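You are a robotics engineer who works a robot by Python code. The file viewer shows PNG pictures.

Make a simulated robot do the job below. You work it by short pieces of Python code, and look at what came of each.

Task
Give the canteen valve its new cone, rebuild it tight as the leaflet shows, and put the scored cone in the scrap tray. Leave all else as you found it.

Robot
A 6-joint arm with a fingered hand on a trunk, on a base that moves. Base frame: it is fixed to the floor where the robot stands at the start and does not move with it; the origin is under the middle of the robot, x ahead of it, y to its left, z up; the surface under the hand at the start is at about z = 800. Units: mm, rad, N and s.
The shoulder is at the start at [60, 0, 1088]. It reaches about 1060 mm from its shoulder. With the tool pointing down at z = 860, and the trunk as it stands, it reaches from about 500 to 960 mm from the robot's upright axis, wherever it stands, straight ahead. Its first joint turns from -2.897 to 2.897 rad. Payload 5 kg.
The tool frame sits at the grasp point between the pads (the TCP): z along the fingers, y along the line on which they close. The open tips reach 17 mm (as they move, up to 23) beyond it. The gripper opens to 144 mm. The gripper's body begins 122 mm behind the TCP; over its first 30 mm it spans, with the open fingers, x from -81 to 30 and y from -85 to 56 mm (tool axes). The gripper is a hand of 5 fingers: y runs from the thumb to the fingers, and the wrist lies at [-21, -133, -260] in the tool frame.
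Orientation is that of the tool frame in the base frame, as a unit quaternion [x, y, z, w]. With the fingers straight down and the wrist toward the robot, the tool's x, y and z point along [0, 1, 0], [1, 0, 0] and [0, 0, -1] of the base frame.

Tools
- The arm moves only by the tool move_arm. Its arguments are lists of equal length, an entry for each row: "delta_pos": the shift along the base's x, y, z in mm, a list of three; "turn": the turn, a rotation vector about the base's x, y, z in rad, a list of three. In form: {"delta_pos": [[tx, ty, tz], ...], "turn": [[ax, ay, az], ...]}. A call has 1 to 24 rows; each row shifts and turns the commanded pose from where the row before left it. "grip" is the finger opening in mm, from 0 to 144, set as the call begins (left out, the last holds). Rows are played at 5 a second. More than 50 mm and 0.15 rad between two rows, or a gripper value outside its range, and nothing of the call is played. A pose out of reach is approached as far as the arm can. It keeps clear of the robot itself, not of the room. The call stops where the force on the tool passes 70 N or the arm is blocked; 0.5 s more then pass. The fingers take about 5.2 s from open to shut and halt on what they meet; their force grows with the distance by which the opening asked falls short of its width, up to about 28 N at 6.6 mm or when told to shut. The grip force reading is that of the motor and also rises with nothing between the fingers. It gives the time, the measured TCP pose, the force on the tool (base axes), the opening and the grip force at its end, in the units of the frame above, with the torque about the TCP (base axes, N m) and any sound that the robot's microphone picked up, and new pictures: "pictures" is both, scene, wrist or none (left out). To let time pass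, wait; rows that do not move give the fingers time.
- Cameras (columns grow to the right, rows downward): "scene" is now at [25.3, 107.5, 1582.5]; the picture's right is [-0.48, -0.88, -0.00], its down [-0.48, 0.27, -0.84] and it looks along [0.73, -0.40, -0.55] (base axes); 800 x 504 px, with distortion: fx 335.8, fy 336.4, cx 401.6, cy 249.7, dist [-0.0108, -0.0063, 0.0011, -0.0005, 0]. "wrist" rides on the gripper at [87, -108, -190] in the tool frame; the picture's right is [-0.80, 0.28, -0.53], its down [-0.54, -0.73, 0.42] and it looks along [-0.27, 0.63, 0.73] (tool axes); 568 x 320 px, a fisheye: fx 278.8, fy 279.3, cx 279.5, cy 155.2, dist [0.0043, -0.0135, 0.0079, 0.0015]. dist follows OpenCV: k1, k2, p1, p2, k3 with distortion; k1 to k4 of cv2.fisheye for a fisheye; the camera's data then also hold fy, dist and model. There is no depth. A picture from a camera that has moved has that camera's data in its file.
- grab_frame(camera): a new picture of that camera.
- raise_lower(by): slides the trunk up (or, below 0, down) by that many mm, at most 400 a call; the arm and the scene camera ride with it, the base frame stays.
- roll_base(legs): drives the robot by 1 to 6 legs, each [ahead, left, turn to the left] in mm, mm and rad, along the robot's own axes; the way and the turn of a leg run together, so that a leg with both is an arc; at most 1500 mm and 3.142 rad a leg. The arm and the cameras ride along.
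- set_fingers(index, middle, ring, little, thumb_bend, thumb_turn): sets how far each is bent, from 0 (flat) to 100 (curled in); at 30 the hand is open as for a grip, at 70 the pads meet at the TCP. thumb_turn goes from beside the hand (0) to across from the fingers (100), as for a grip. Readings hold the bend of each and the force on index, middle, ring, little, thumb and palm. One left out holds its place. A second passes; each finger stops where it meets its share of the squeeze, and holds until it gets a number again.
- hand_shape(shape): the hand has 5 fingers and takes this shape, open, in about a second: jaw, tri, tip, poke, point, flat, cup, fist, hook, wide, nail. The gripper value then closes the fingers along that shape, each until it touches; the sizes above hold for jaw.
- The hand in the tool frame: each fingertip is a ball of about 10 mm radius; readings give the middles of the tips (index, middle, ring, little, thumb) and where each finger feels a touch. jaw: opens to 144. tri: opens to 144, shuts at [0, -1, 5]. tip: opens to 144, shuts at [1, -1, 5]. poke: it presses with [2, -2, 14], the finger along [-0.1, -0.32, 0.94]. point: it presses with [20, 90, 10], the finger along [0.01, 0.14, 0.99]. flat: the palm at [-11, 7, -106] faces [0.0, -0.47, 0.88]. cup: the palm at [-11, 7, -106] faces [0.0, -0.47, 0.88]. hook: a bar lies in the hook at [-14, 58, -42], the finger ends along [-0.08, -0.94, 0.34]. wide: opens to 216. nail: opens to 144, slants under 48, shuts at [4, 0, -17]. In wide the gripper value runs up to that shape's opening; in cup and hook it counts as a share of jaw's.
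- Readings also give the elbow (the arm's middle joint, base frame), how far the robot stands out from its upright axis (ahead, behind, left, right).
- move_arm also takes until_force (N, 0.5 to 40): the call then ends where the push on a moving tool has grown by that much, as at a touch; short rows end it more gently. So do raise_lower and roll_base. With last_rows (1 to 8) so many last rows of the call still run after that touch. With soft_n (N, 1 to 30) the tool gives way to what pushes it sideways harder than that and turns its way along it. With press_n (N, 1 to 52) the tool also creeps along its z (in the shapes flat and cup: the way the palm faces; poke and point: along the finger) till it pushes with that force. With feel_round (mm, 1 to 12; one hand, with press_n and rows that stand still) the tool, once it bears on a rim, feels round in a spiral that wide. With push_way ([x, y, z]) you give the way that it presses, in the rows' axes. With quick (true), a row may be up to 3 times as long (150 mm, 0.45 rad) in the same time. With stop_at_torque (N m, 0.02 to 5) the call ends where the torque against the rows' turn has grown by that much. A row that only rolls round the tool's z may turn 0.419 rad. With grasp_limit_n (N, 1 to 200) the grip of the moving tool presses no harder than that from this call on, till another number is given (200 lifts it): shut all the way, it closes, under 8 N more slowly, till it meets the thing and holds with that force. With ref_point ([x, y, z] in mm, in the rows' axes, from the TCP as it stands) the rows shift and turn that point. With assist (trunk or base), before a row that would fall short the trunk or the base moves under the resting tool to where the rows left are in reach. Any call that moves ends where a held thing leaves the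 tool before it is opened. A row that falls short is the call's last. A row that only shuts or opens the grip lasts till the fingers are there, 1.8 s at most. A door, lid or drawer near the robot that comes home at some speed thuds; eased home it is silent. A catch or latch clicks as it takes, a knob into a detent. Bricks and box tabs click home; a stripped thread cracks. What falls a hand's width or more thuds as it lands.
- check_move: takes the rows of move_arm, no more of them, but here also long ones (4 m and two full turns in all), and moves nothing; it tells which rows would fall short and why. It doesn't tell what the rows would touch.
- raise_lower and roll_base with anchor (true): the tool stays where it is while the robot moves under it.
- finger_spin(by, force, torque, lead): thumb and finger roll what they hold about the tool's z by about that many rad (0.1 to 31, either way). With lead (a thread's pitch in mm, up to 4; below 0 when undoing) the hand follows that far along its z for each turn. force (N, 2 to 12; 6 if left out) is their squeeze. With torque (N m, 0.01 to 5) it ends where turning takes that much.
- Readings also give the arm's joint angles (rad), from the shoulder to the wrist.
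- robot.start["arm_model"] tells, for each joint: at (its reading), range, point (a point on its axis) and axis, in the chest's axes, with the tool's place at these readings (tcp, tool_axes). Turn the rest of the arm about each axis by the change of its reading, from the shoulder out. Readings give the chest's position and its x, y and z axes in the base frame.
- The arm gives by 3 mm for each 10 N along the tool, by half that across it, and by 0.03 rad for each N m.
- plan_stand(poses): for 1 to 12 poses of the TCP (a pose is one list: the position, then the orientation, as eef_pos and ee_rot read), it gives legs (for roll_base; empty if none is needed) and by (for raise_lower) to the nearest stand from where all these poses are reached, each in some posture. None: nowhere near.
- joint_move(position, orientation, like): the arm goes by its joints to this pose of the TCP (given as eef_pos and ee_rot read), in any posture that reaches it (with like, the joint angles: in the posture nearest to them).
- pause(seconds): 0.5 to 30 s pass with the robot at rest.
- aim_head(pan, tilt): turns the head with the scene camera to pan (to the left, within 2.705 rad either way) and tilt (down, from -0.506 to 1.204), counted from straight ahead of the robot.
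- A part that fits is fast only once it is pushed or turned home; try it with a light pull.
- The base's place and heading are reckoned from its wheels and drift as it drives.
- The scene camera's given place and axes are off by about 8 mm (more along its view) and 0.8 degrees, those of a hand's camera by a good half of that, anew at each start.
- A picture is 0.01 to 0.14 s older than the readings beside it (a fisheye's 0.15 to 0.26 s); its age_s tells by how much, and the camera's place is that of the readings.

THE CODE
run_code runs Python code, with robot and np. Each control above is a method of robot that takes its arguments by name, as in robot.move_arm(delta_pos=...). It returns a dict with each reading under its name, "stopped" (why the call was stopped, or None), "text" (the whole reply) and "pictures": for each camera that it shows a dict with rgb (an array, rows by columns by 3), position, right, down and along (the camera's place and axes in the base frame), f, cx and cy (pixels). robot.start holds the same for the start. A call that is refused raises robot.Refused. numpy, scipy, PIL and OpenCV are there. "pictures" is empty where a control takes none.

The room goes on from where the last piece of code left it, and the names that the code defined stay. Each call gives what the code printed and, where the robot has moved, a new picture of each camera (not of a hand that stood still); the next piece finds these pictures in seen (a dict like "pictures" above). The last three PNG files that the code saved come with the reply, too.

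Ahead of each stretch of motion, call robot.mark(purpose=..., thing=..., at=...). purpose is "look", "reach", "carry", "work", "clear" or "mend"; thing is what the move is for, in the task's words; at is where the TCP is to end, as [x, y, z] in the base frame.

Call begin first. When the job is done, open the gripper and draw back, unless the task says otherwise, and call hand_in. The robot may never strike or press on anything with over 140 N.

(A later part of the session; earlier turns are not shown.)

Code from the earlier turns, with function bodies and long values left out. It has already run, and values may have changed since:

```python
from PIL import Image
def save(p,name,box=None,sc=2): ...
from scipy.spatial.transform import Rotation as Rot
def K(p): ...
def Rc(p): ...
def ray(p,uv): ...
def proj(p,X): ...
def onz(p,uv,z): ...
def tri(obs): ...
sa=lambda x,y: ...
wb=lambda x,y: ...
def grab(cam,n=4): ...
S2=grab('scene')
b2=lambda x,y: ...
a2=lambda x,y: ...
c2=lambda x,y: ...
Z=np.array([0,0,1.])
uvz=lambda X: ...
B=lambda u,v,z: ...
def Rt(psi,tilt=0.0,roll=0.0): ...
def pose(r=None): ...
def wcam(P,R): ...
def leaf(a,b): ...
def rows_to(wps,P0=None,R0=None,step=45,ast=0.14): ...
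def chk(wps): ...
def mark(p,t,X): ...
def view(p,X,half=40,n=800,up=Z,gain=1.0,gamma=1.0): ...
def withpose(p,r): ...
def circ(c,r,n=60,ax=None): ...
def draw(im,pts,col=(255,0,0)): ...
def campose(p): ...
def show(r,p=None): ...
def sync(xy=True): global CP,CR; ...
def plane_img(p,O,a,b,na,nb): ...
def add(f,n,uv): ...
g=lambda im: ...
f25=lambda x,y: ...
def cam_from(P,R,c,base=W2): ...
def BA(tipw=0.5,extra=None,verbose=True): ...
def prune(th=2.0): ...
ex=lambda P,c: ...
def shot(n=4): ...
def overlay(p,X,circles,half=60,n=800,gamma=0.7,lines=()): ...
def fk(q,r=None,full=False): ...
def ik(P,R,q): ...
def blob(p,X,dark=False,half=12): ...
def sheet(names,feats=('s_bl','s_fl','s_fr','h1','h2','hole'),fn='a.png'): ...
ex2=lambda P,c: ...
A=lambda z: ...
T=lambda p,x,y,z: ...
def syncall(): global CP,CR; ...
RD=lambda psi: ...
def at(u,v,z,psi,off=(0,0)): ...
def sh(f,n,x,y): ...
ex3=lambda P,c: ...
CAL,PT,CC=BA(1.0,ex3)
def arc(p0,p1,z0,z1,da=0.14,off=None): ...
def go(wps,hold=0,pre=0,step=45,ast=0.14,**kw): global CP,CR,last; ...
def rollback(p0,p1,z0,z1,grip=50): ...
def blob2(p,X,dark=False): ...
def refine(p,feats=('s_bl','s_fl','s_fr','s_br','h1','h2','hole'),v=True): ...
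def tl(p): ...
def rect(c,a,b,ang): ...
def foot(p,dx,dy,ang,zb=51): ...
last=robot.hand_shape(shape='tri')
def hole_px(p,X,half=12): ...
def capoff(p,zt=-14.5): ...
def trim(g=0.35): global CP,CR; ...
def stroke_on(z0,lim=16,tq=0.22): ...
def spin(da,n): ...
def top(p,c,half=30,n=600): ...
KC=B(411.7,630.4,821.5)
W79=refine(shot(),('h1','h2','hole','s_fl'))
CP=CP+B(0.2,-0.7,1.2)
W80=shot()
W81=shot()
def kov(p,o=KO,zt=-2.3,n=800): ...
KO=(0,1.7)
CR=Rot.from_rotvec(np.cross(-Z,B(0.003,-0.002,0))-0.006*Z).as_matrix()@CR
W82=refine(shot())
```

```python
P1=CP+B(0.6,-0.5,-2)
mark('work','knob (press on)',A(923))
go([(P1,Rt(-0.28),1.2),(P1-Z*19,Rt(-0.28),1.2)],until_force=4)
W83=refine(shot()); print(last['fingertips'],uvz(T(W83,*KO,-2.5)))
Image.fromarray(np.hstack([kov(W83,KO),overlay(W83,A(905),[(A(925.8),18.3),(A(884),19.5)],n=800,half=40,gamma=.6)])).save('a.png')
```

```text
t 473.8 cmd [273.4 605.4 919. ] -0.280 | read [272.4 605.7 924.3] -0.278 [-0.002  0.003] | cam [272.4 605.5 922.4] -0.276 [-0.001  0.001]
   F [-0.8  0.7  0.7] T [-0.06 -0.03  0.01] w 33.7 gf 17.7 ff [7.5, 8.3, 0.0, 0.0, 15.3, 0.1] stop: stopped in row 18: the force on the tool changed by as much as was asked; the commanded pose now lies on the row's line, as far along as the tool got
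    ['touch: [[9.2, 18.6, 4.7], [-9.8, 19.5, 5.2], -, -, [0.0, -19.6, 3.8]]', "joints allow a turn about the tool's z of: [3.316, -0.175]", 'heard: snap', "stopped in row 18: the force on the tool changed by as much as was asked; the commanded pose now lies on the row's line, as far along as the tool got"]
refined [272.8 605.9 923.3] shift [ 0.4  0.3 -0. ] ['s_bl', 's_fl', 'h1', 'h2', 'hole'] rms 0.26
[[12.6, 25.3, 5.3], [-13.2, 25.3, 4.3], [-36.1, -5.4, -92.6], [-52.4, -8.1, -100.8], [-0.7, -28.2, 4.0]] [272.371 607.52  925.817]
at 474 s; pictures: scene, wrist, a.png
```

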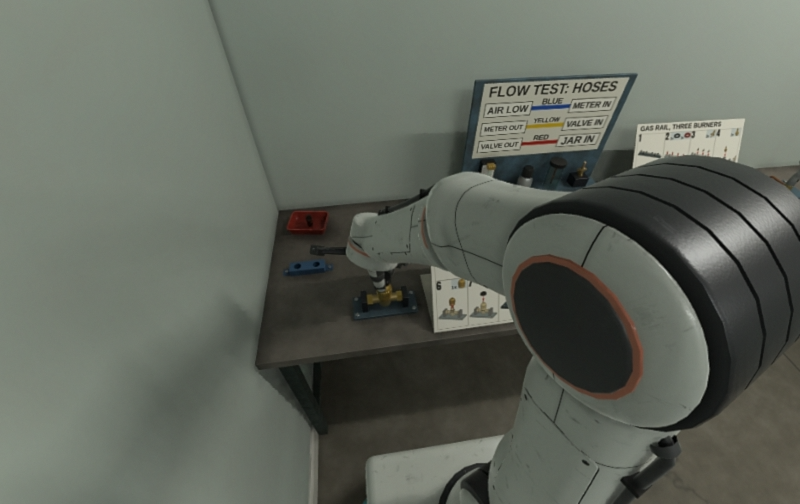

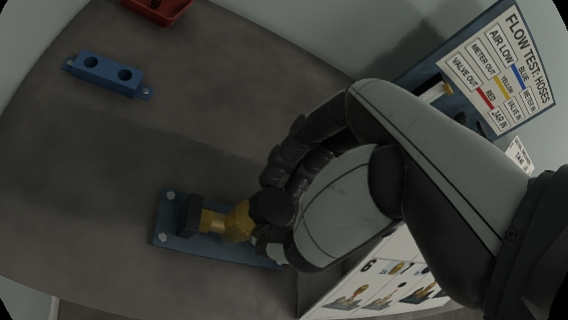

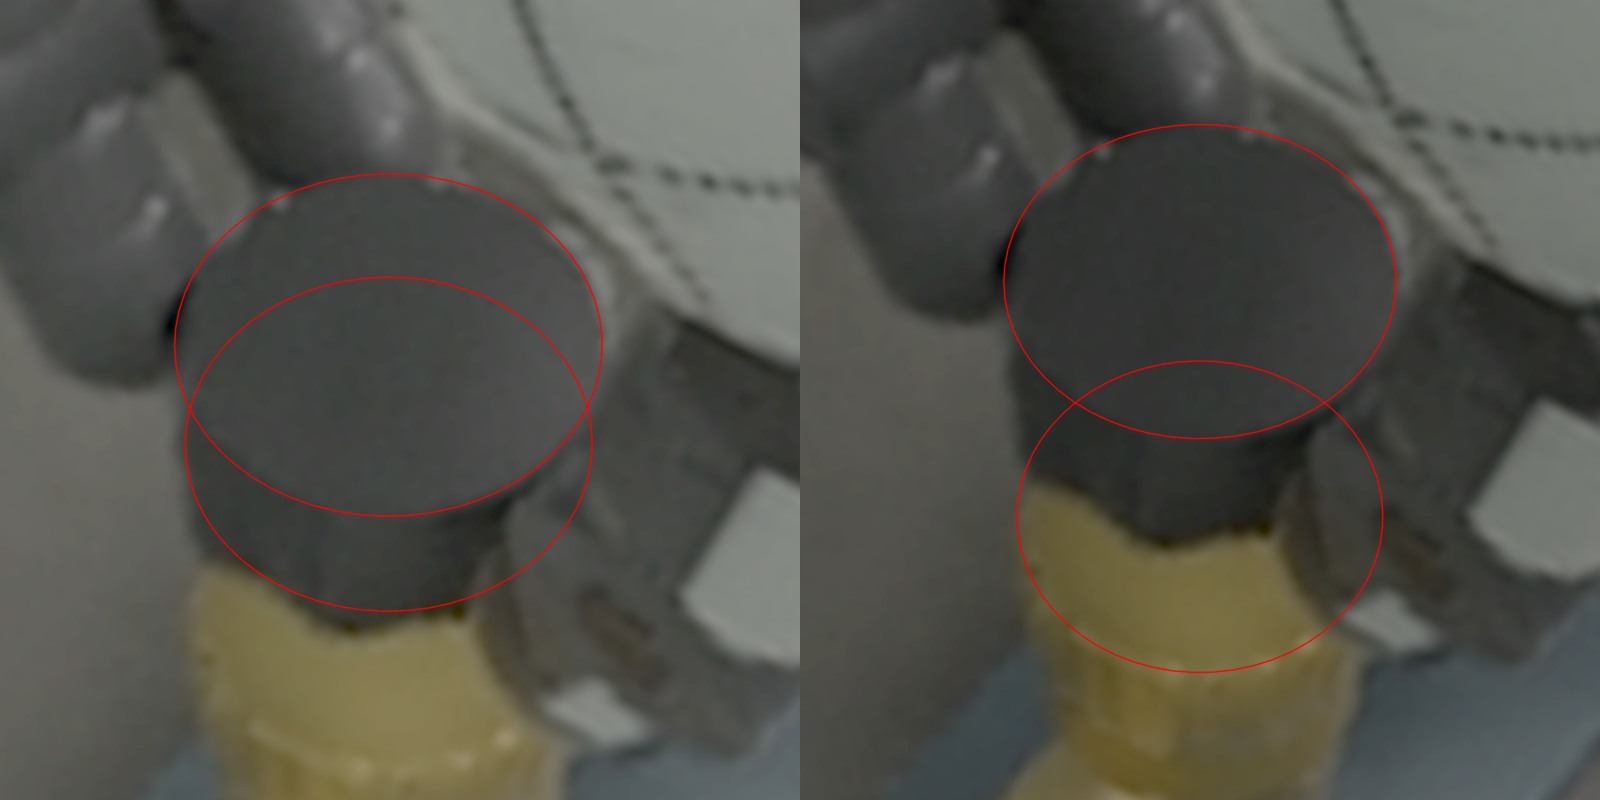

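```python
sync(False); z=uvz(CP)[2]; P0=CP.copy()
go([(P0-Z*4,Rt(-0.28),1.4)],hold=2)
go([(P0+Z*1.6,Rt(-0.28),1.5)],hold=3)
W84=refine(shot()); print(uvz(T(W84,*KO,-2.5)))
```

```text
t 474.9 cmd [273.4 605.4 919.4] -0.280 | read [273.9 606.  921.6] -0.276 [-0.     0.004] | cam [272.3 606.3 921.9] -0.275 [-0.001  0.004]
   F [ 0.1 -0.2  8.1] T [ 0.03 -0.   -0.01] w 33.9 gf 18.2 ff [7.6, 8.4, 0.0, 0.0, 16.7, 0.0] stop: None
    ['mean force: [-0.4, 0.07, 8.41]', 'touch: [[8.8, 18.6, 4.2], [-9.8, 18.5, 4.3], -, -, [-0.1, -20.3, 4.5]]', "joints allow a turn about the tool's z of: [3.316, -0.175]"]
t 476.4 cmd [273.4 605.4 925. ] -0.280 | read [274.1 604.9 924.7] -0.278 [-0.002  0.003] | cam [273.9 605.5 923.7] -0.277 [-0.001  0.001]
   F [-0.6  0.7 -0.8] T [-0.06  0.   -0.01] w 33.7 gf 18.4 ff [7.5, 8.3, 0.1, 0.0, 14.9, 0.1] stop: None
    ['mean force: [-0.02, -0.52, -0.9]', 'touch: [[9.4, 18.5, 5.3], [-8.7, 19.1, 4.7], -, -, [0.6, -19.3, 3.3]]', "joints allow a turn about the tool's z of: [3.316, -0.175]"]
refined [273.1 605.8 924.2] shift [-0.9  0.6  0. ] ['s_bl', 's_fl', 'h1', 'h2', 'hole'] rms 0.43
[272.611 607.425 926.707]
at 476 s; pictures: scene, wrist
```

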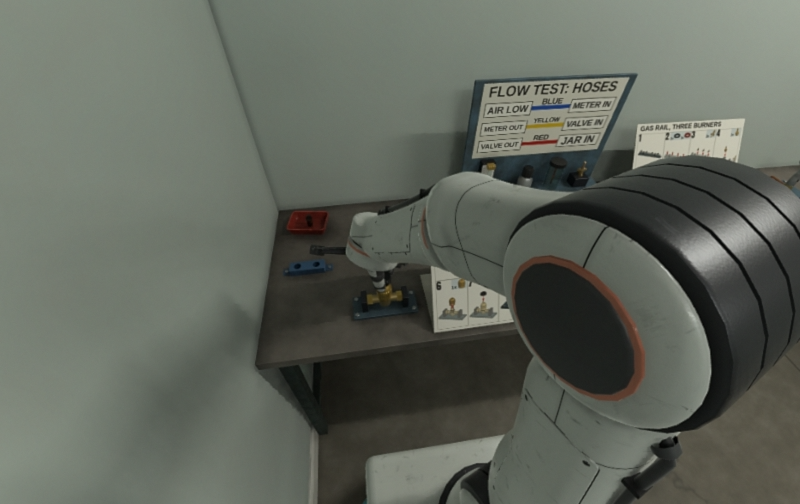

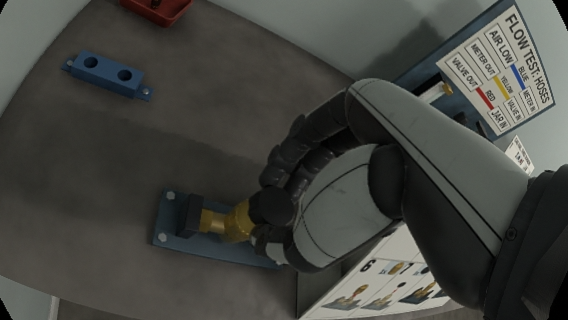

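```python
go([(P0+Z*2.9,Rt(-0.28),1.5)],hold=3)
W85=refine(shot()); print(uvz(T(W85,*KO,-2.5)))
```

```text
t 477.3 cmd [273.4 605.4 926.3] -0.280 | read [273.8 604.8 925. ] -0.278 [-0.002  0.003] | cam [273.6 605.3 924. ] -0.277 [-0.001  0.   ]
   F [-0.7  0.8 -3.4] T [-0.05 -0.03 -0.03] w 33.4 gf 18.6 ff [7.6, 8.4, 0.0, 0.0, 14.6, 0.0] stop: None
    ['mean force: [0.86, -1.4, -3.33]', 'touch: [[9.9, 18.9, 4.7], [-9.3, 18.7, 5.2], -, -, [0.9, -19.7, 4.1]]', "joints allow a turn about the tool's z of: [3.316, -0.175]"]
refined [272.7 605.7 924.5] shift [-1.   0.6 -0. ] ['s_bl', 's_fl', 'h1', 'h2', 'hole'] rms 0.47
[272.233 607.294 926.99 ]
at 477 s; pictures: scene, wrist
```

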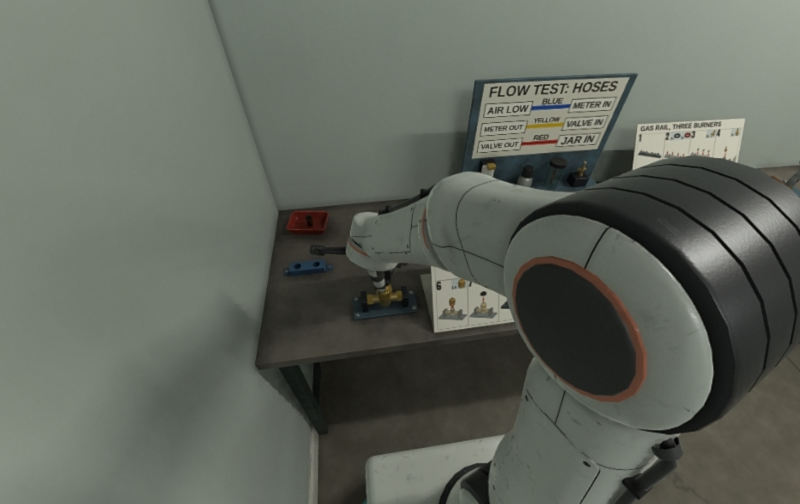

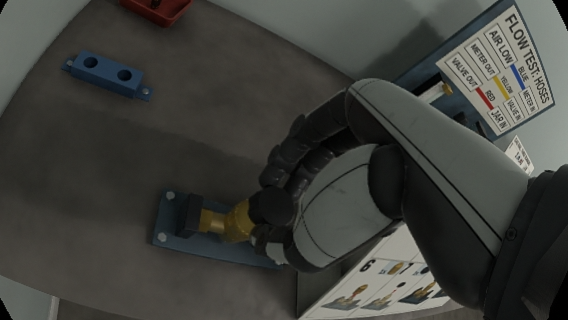

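```python
go([(P0+Z*0.3,Rt(-0.28),3)])
mark('clear','knob',B(290,600,1080))
go([(P0+Z*35,Rt(-0.28),14),(B(290,600,1080),Rt(-0.2),30)],pre=3,grip=100)
W86=refine(shot()); S7=grab('scene')
a=Image.fromarray(S2['rgb']).crop((265,190,500,345)).resize((940,620),Image.LANCZOS); b=Image.fromarray(S7['rgb']).crop((265,190,500,345)).resize((940,620),Image.LANCZOS)
Image.fromarray(np.hstack([np.array(a),np.array(b)])).save('a.png')
cs=[(A(925.8),18.3),(A(884),19.5)]
Image.fromarray(np.hstack([overlay(CC['W4'],A(890),cs,n=600,half=55),overlay(W86,A(890),cs,n=600,half=55),overlay(W86,B(490,963,820),[],n=600,half=80)])).save('b.png')
```

```text
t 477.9 cmd [273.4 605.4 923.7] -0.280 | read [273.7 606.7 923.2] -0.278 [-0.001  0.002] | cam [272.5 606.4 922.6] -0.277 [0.001 0.   ]
   F [-0.  -0.3 -0.5] T [ 0.03  0.04 -0.01] w 33.4 gf 18.3 ff [7.4, 8.0, 0.0, 0.1, 15.4, 0.0] stop: None
    ['touch: [[9.3, 19.4, 5.2], [-9.2, 19.4, 4.4], -, -, [0.2, -19.6, 3.6]]', "joints allow a turn about the tool's z of: [3.316, -0.175]"]
t 482.2 cmd [ 290.  600. 1080.] -0.200 | read [ 289.7  598.4 1078.3] -0.199 [0.001 0.003] | cam [ 290.7  599.1 1078.2] -0.198 [-0.002 -0.001]
   F [0.1 0.4 0.4] T [-0.   -0.03 -0.03] w 99.7 gf 0.1 ff [0.0, 0.1, 0.0, 0.0, 0.0, 0.0] stop: None
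    ["joints allow a turn about the tool's z of: [3.491, -0.349]"]
refined [ 288.6  599.5 1078.3] shift [-1.6  0.7  0. ] ['s_bl', 's_fl', 's_br', 'h1', 'h2', 'hole'] rms 1.43
at 482 s; pictures: scene, wrist, a.png, b.png
```

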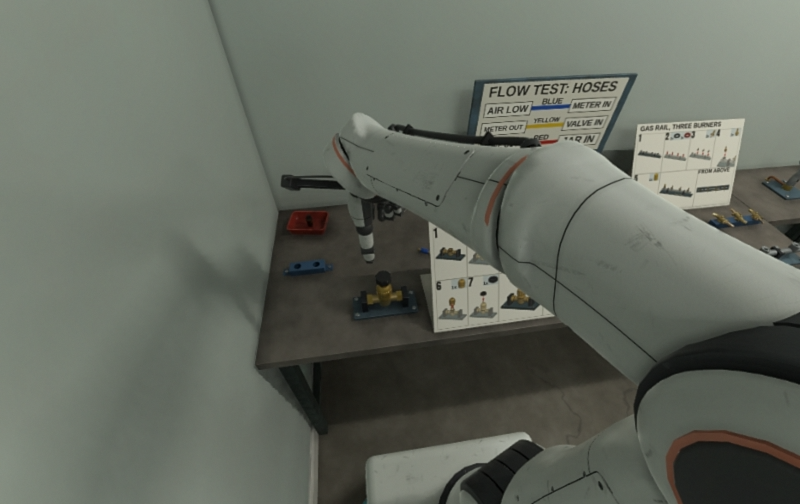

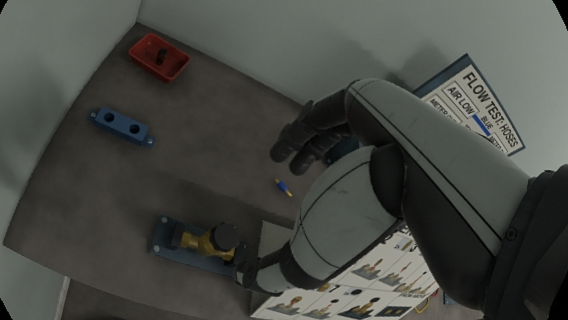

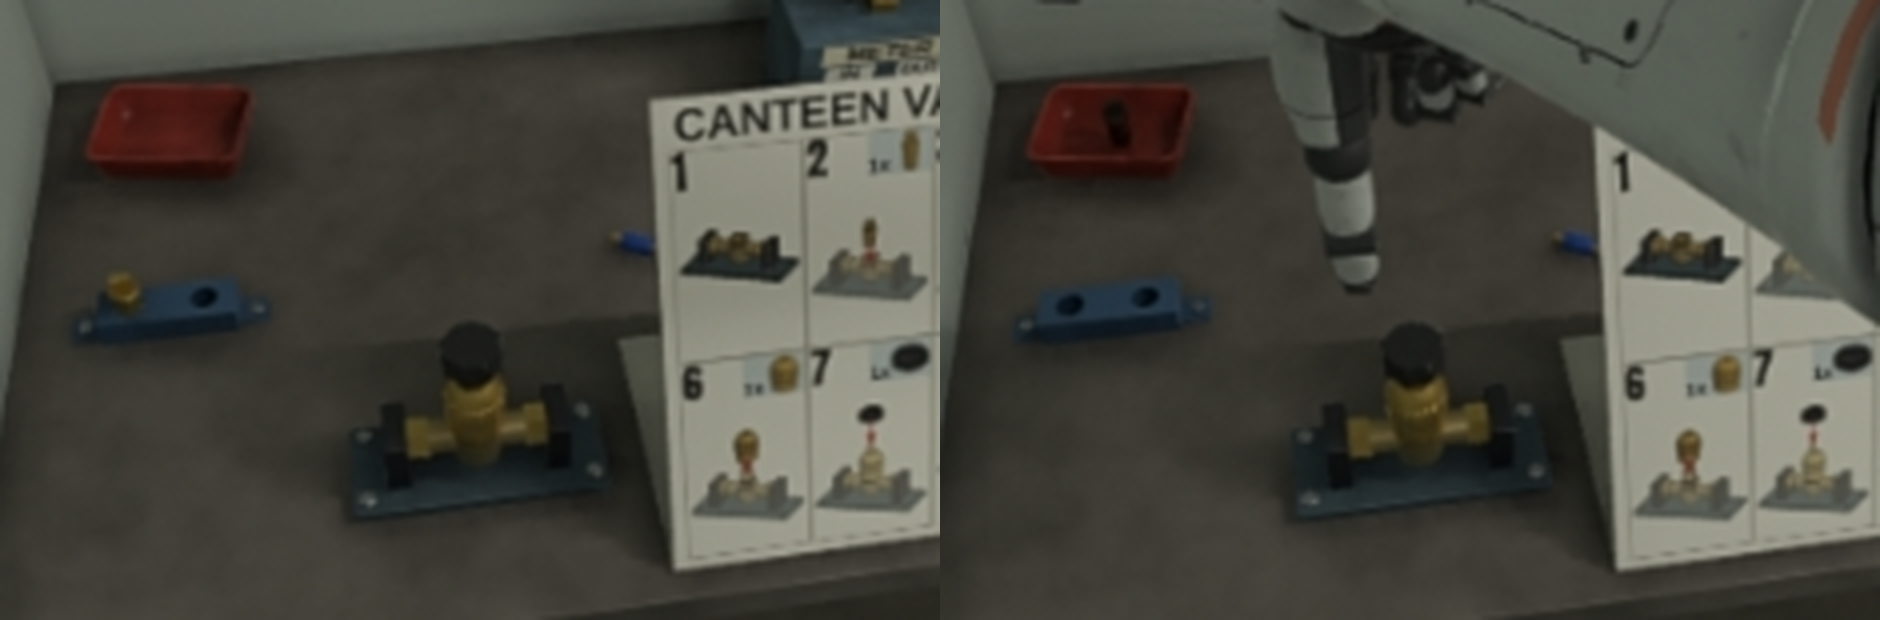

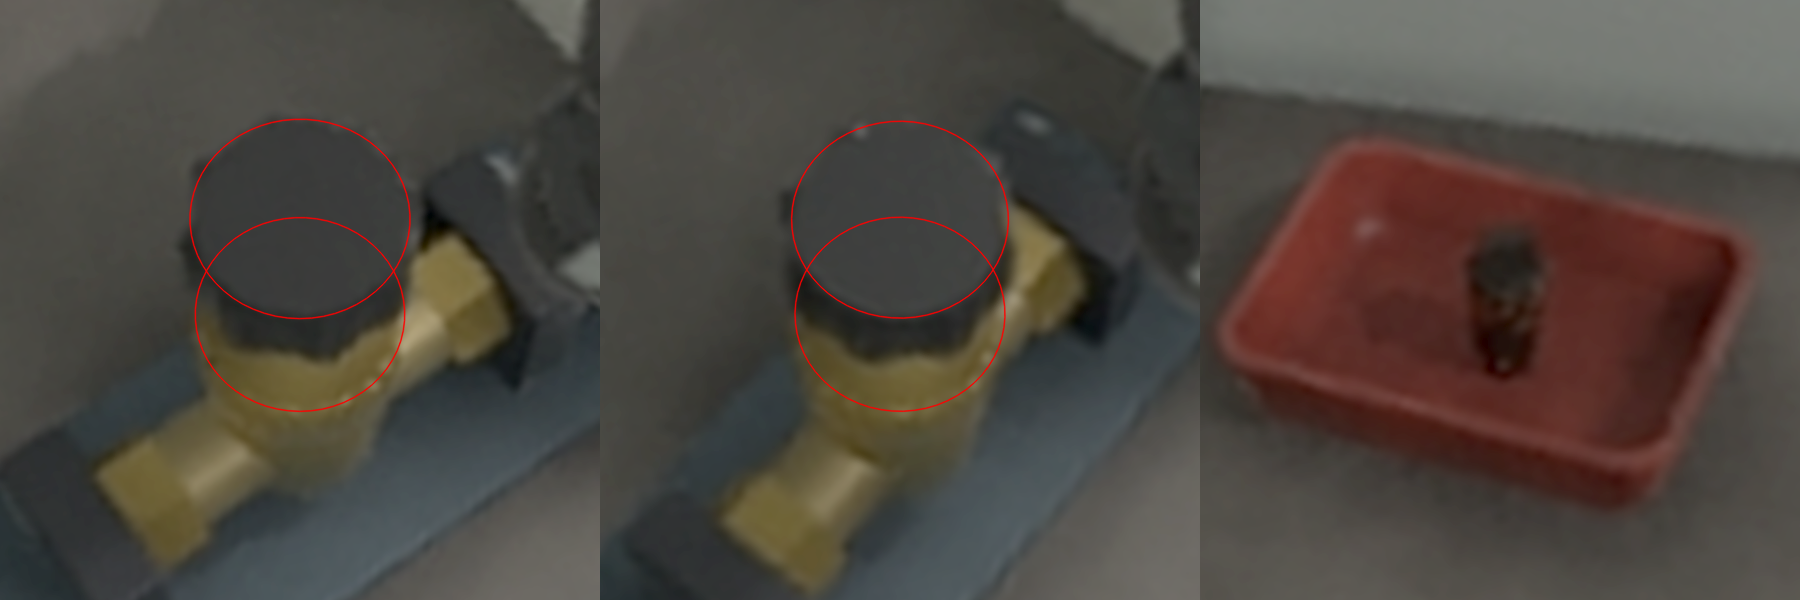

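Request:
hand_in()

```text
Handed in.
```

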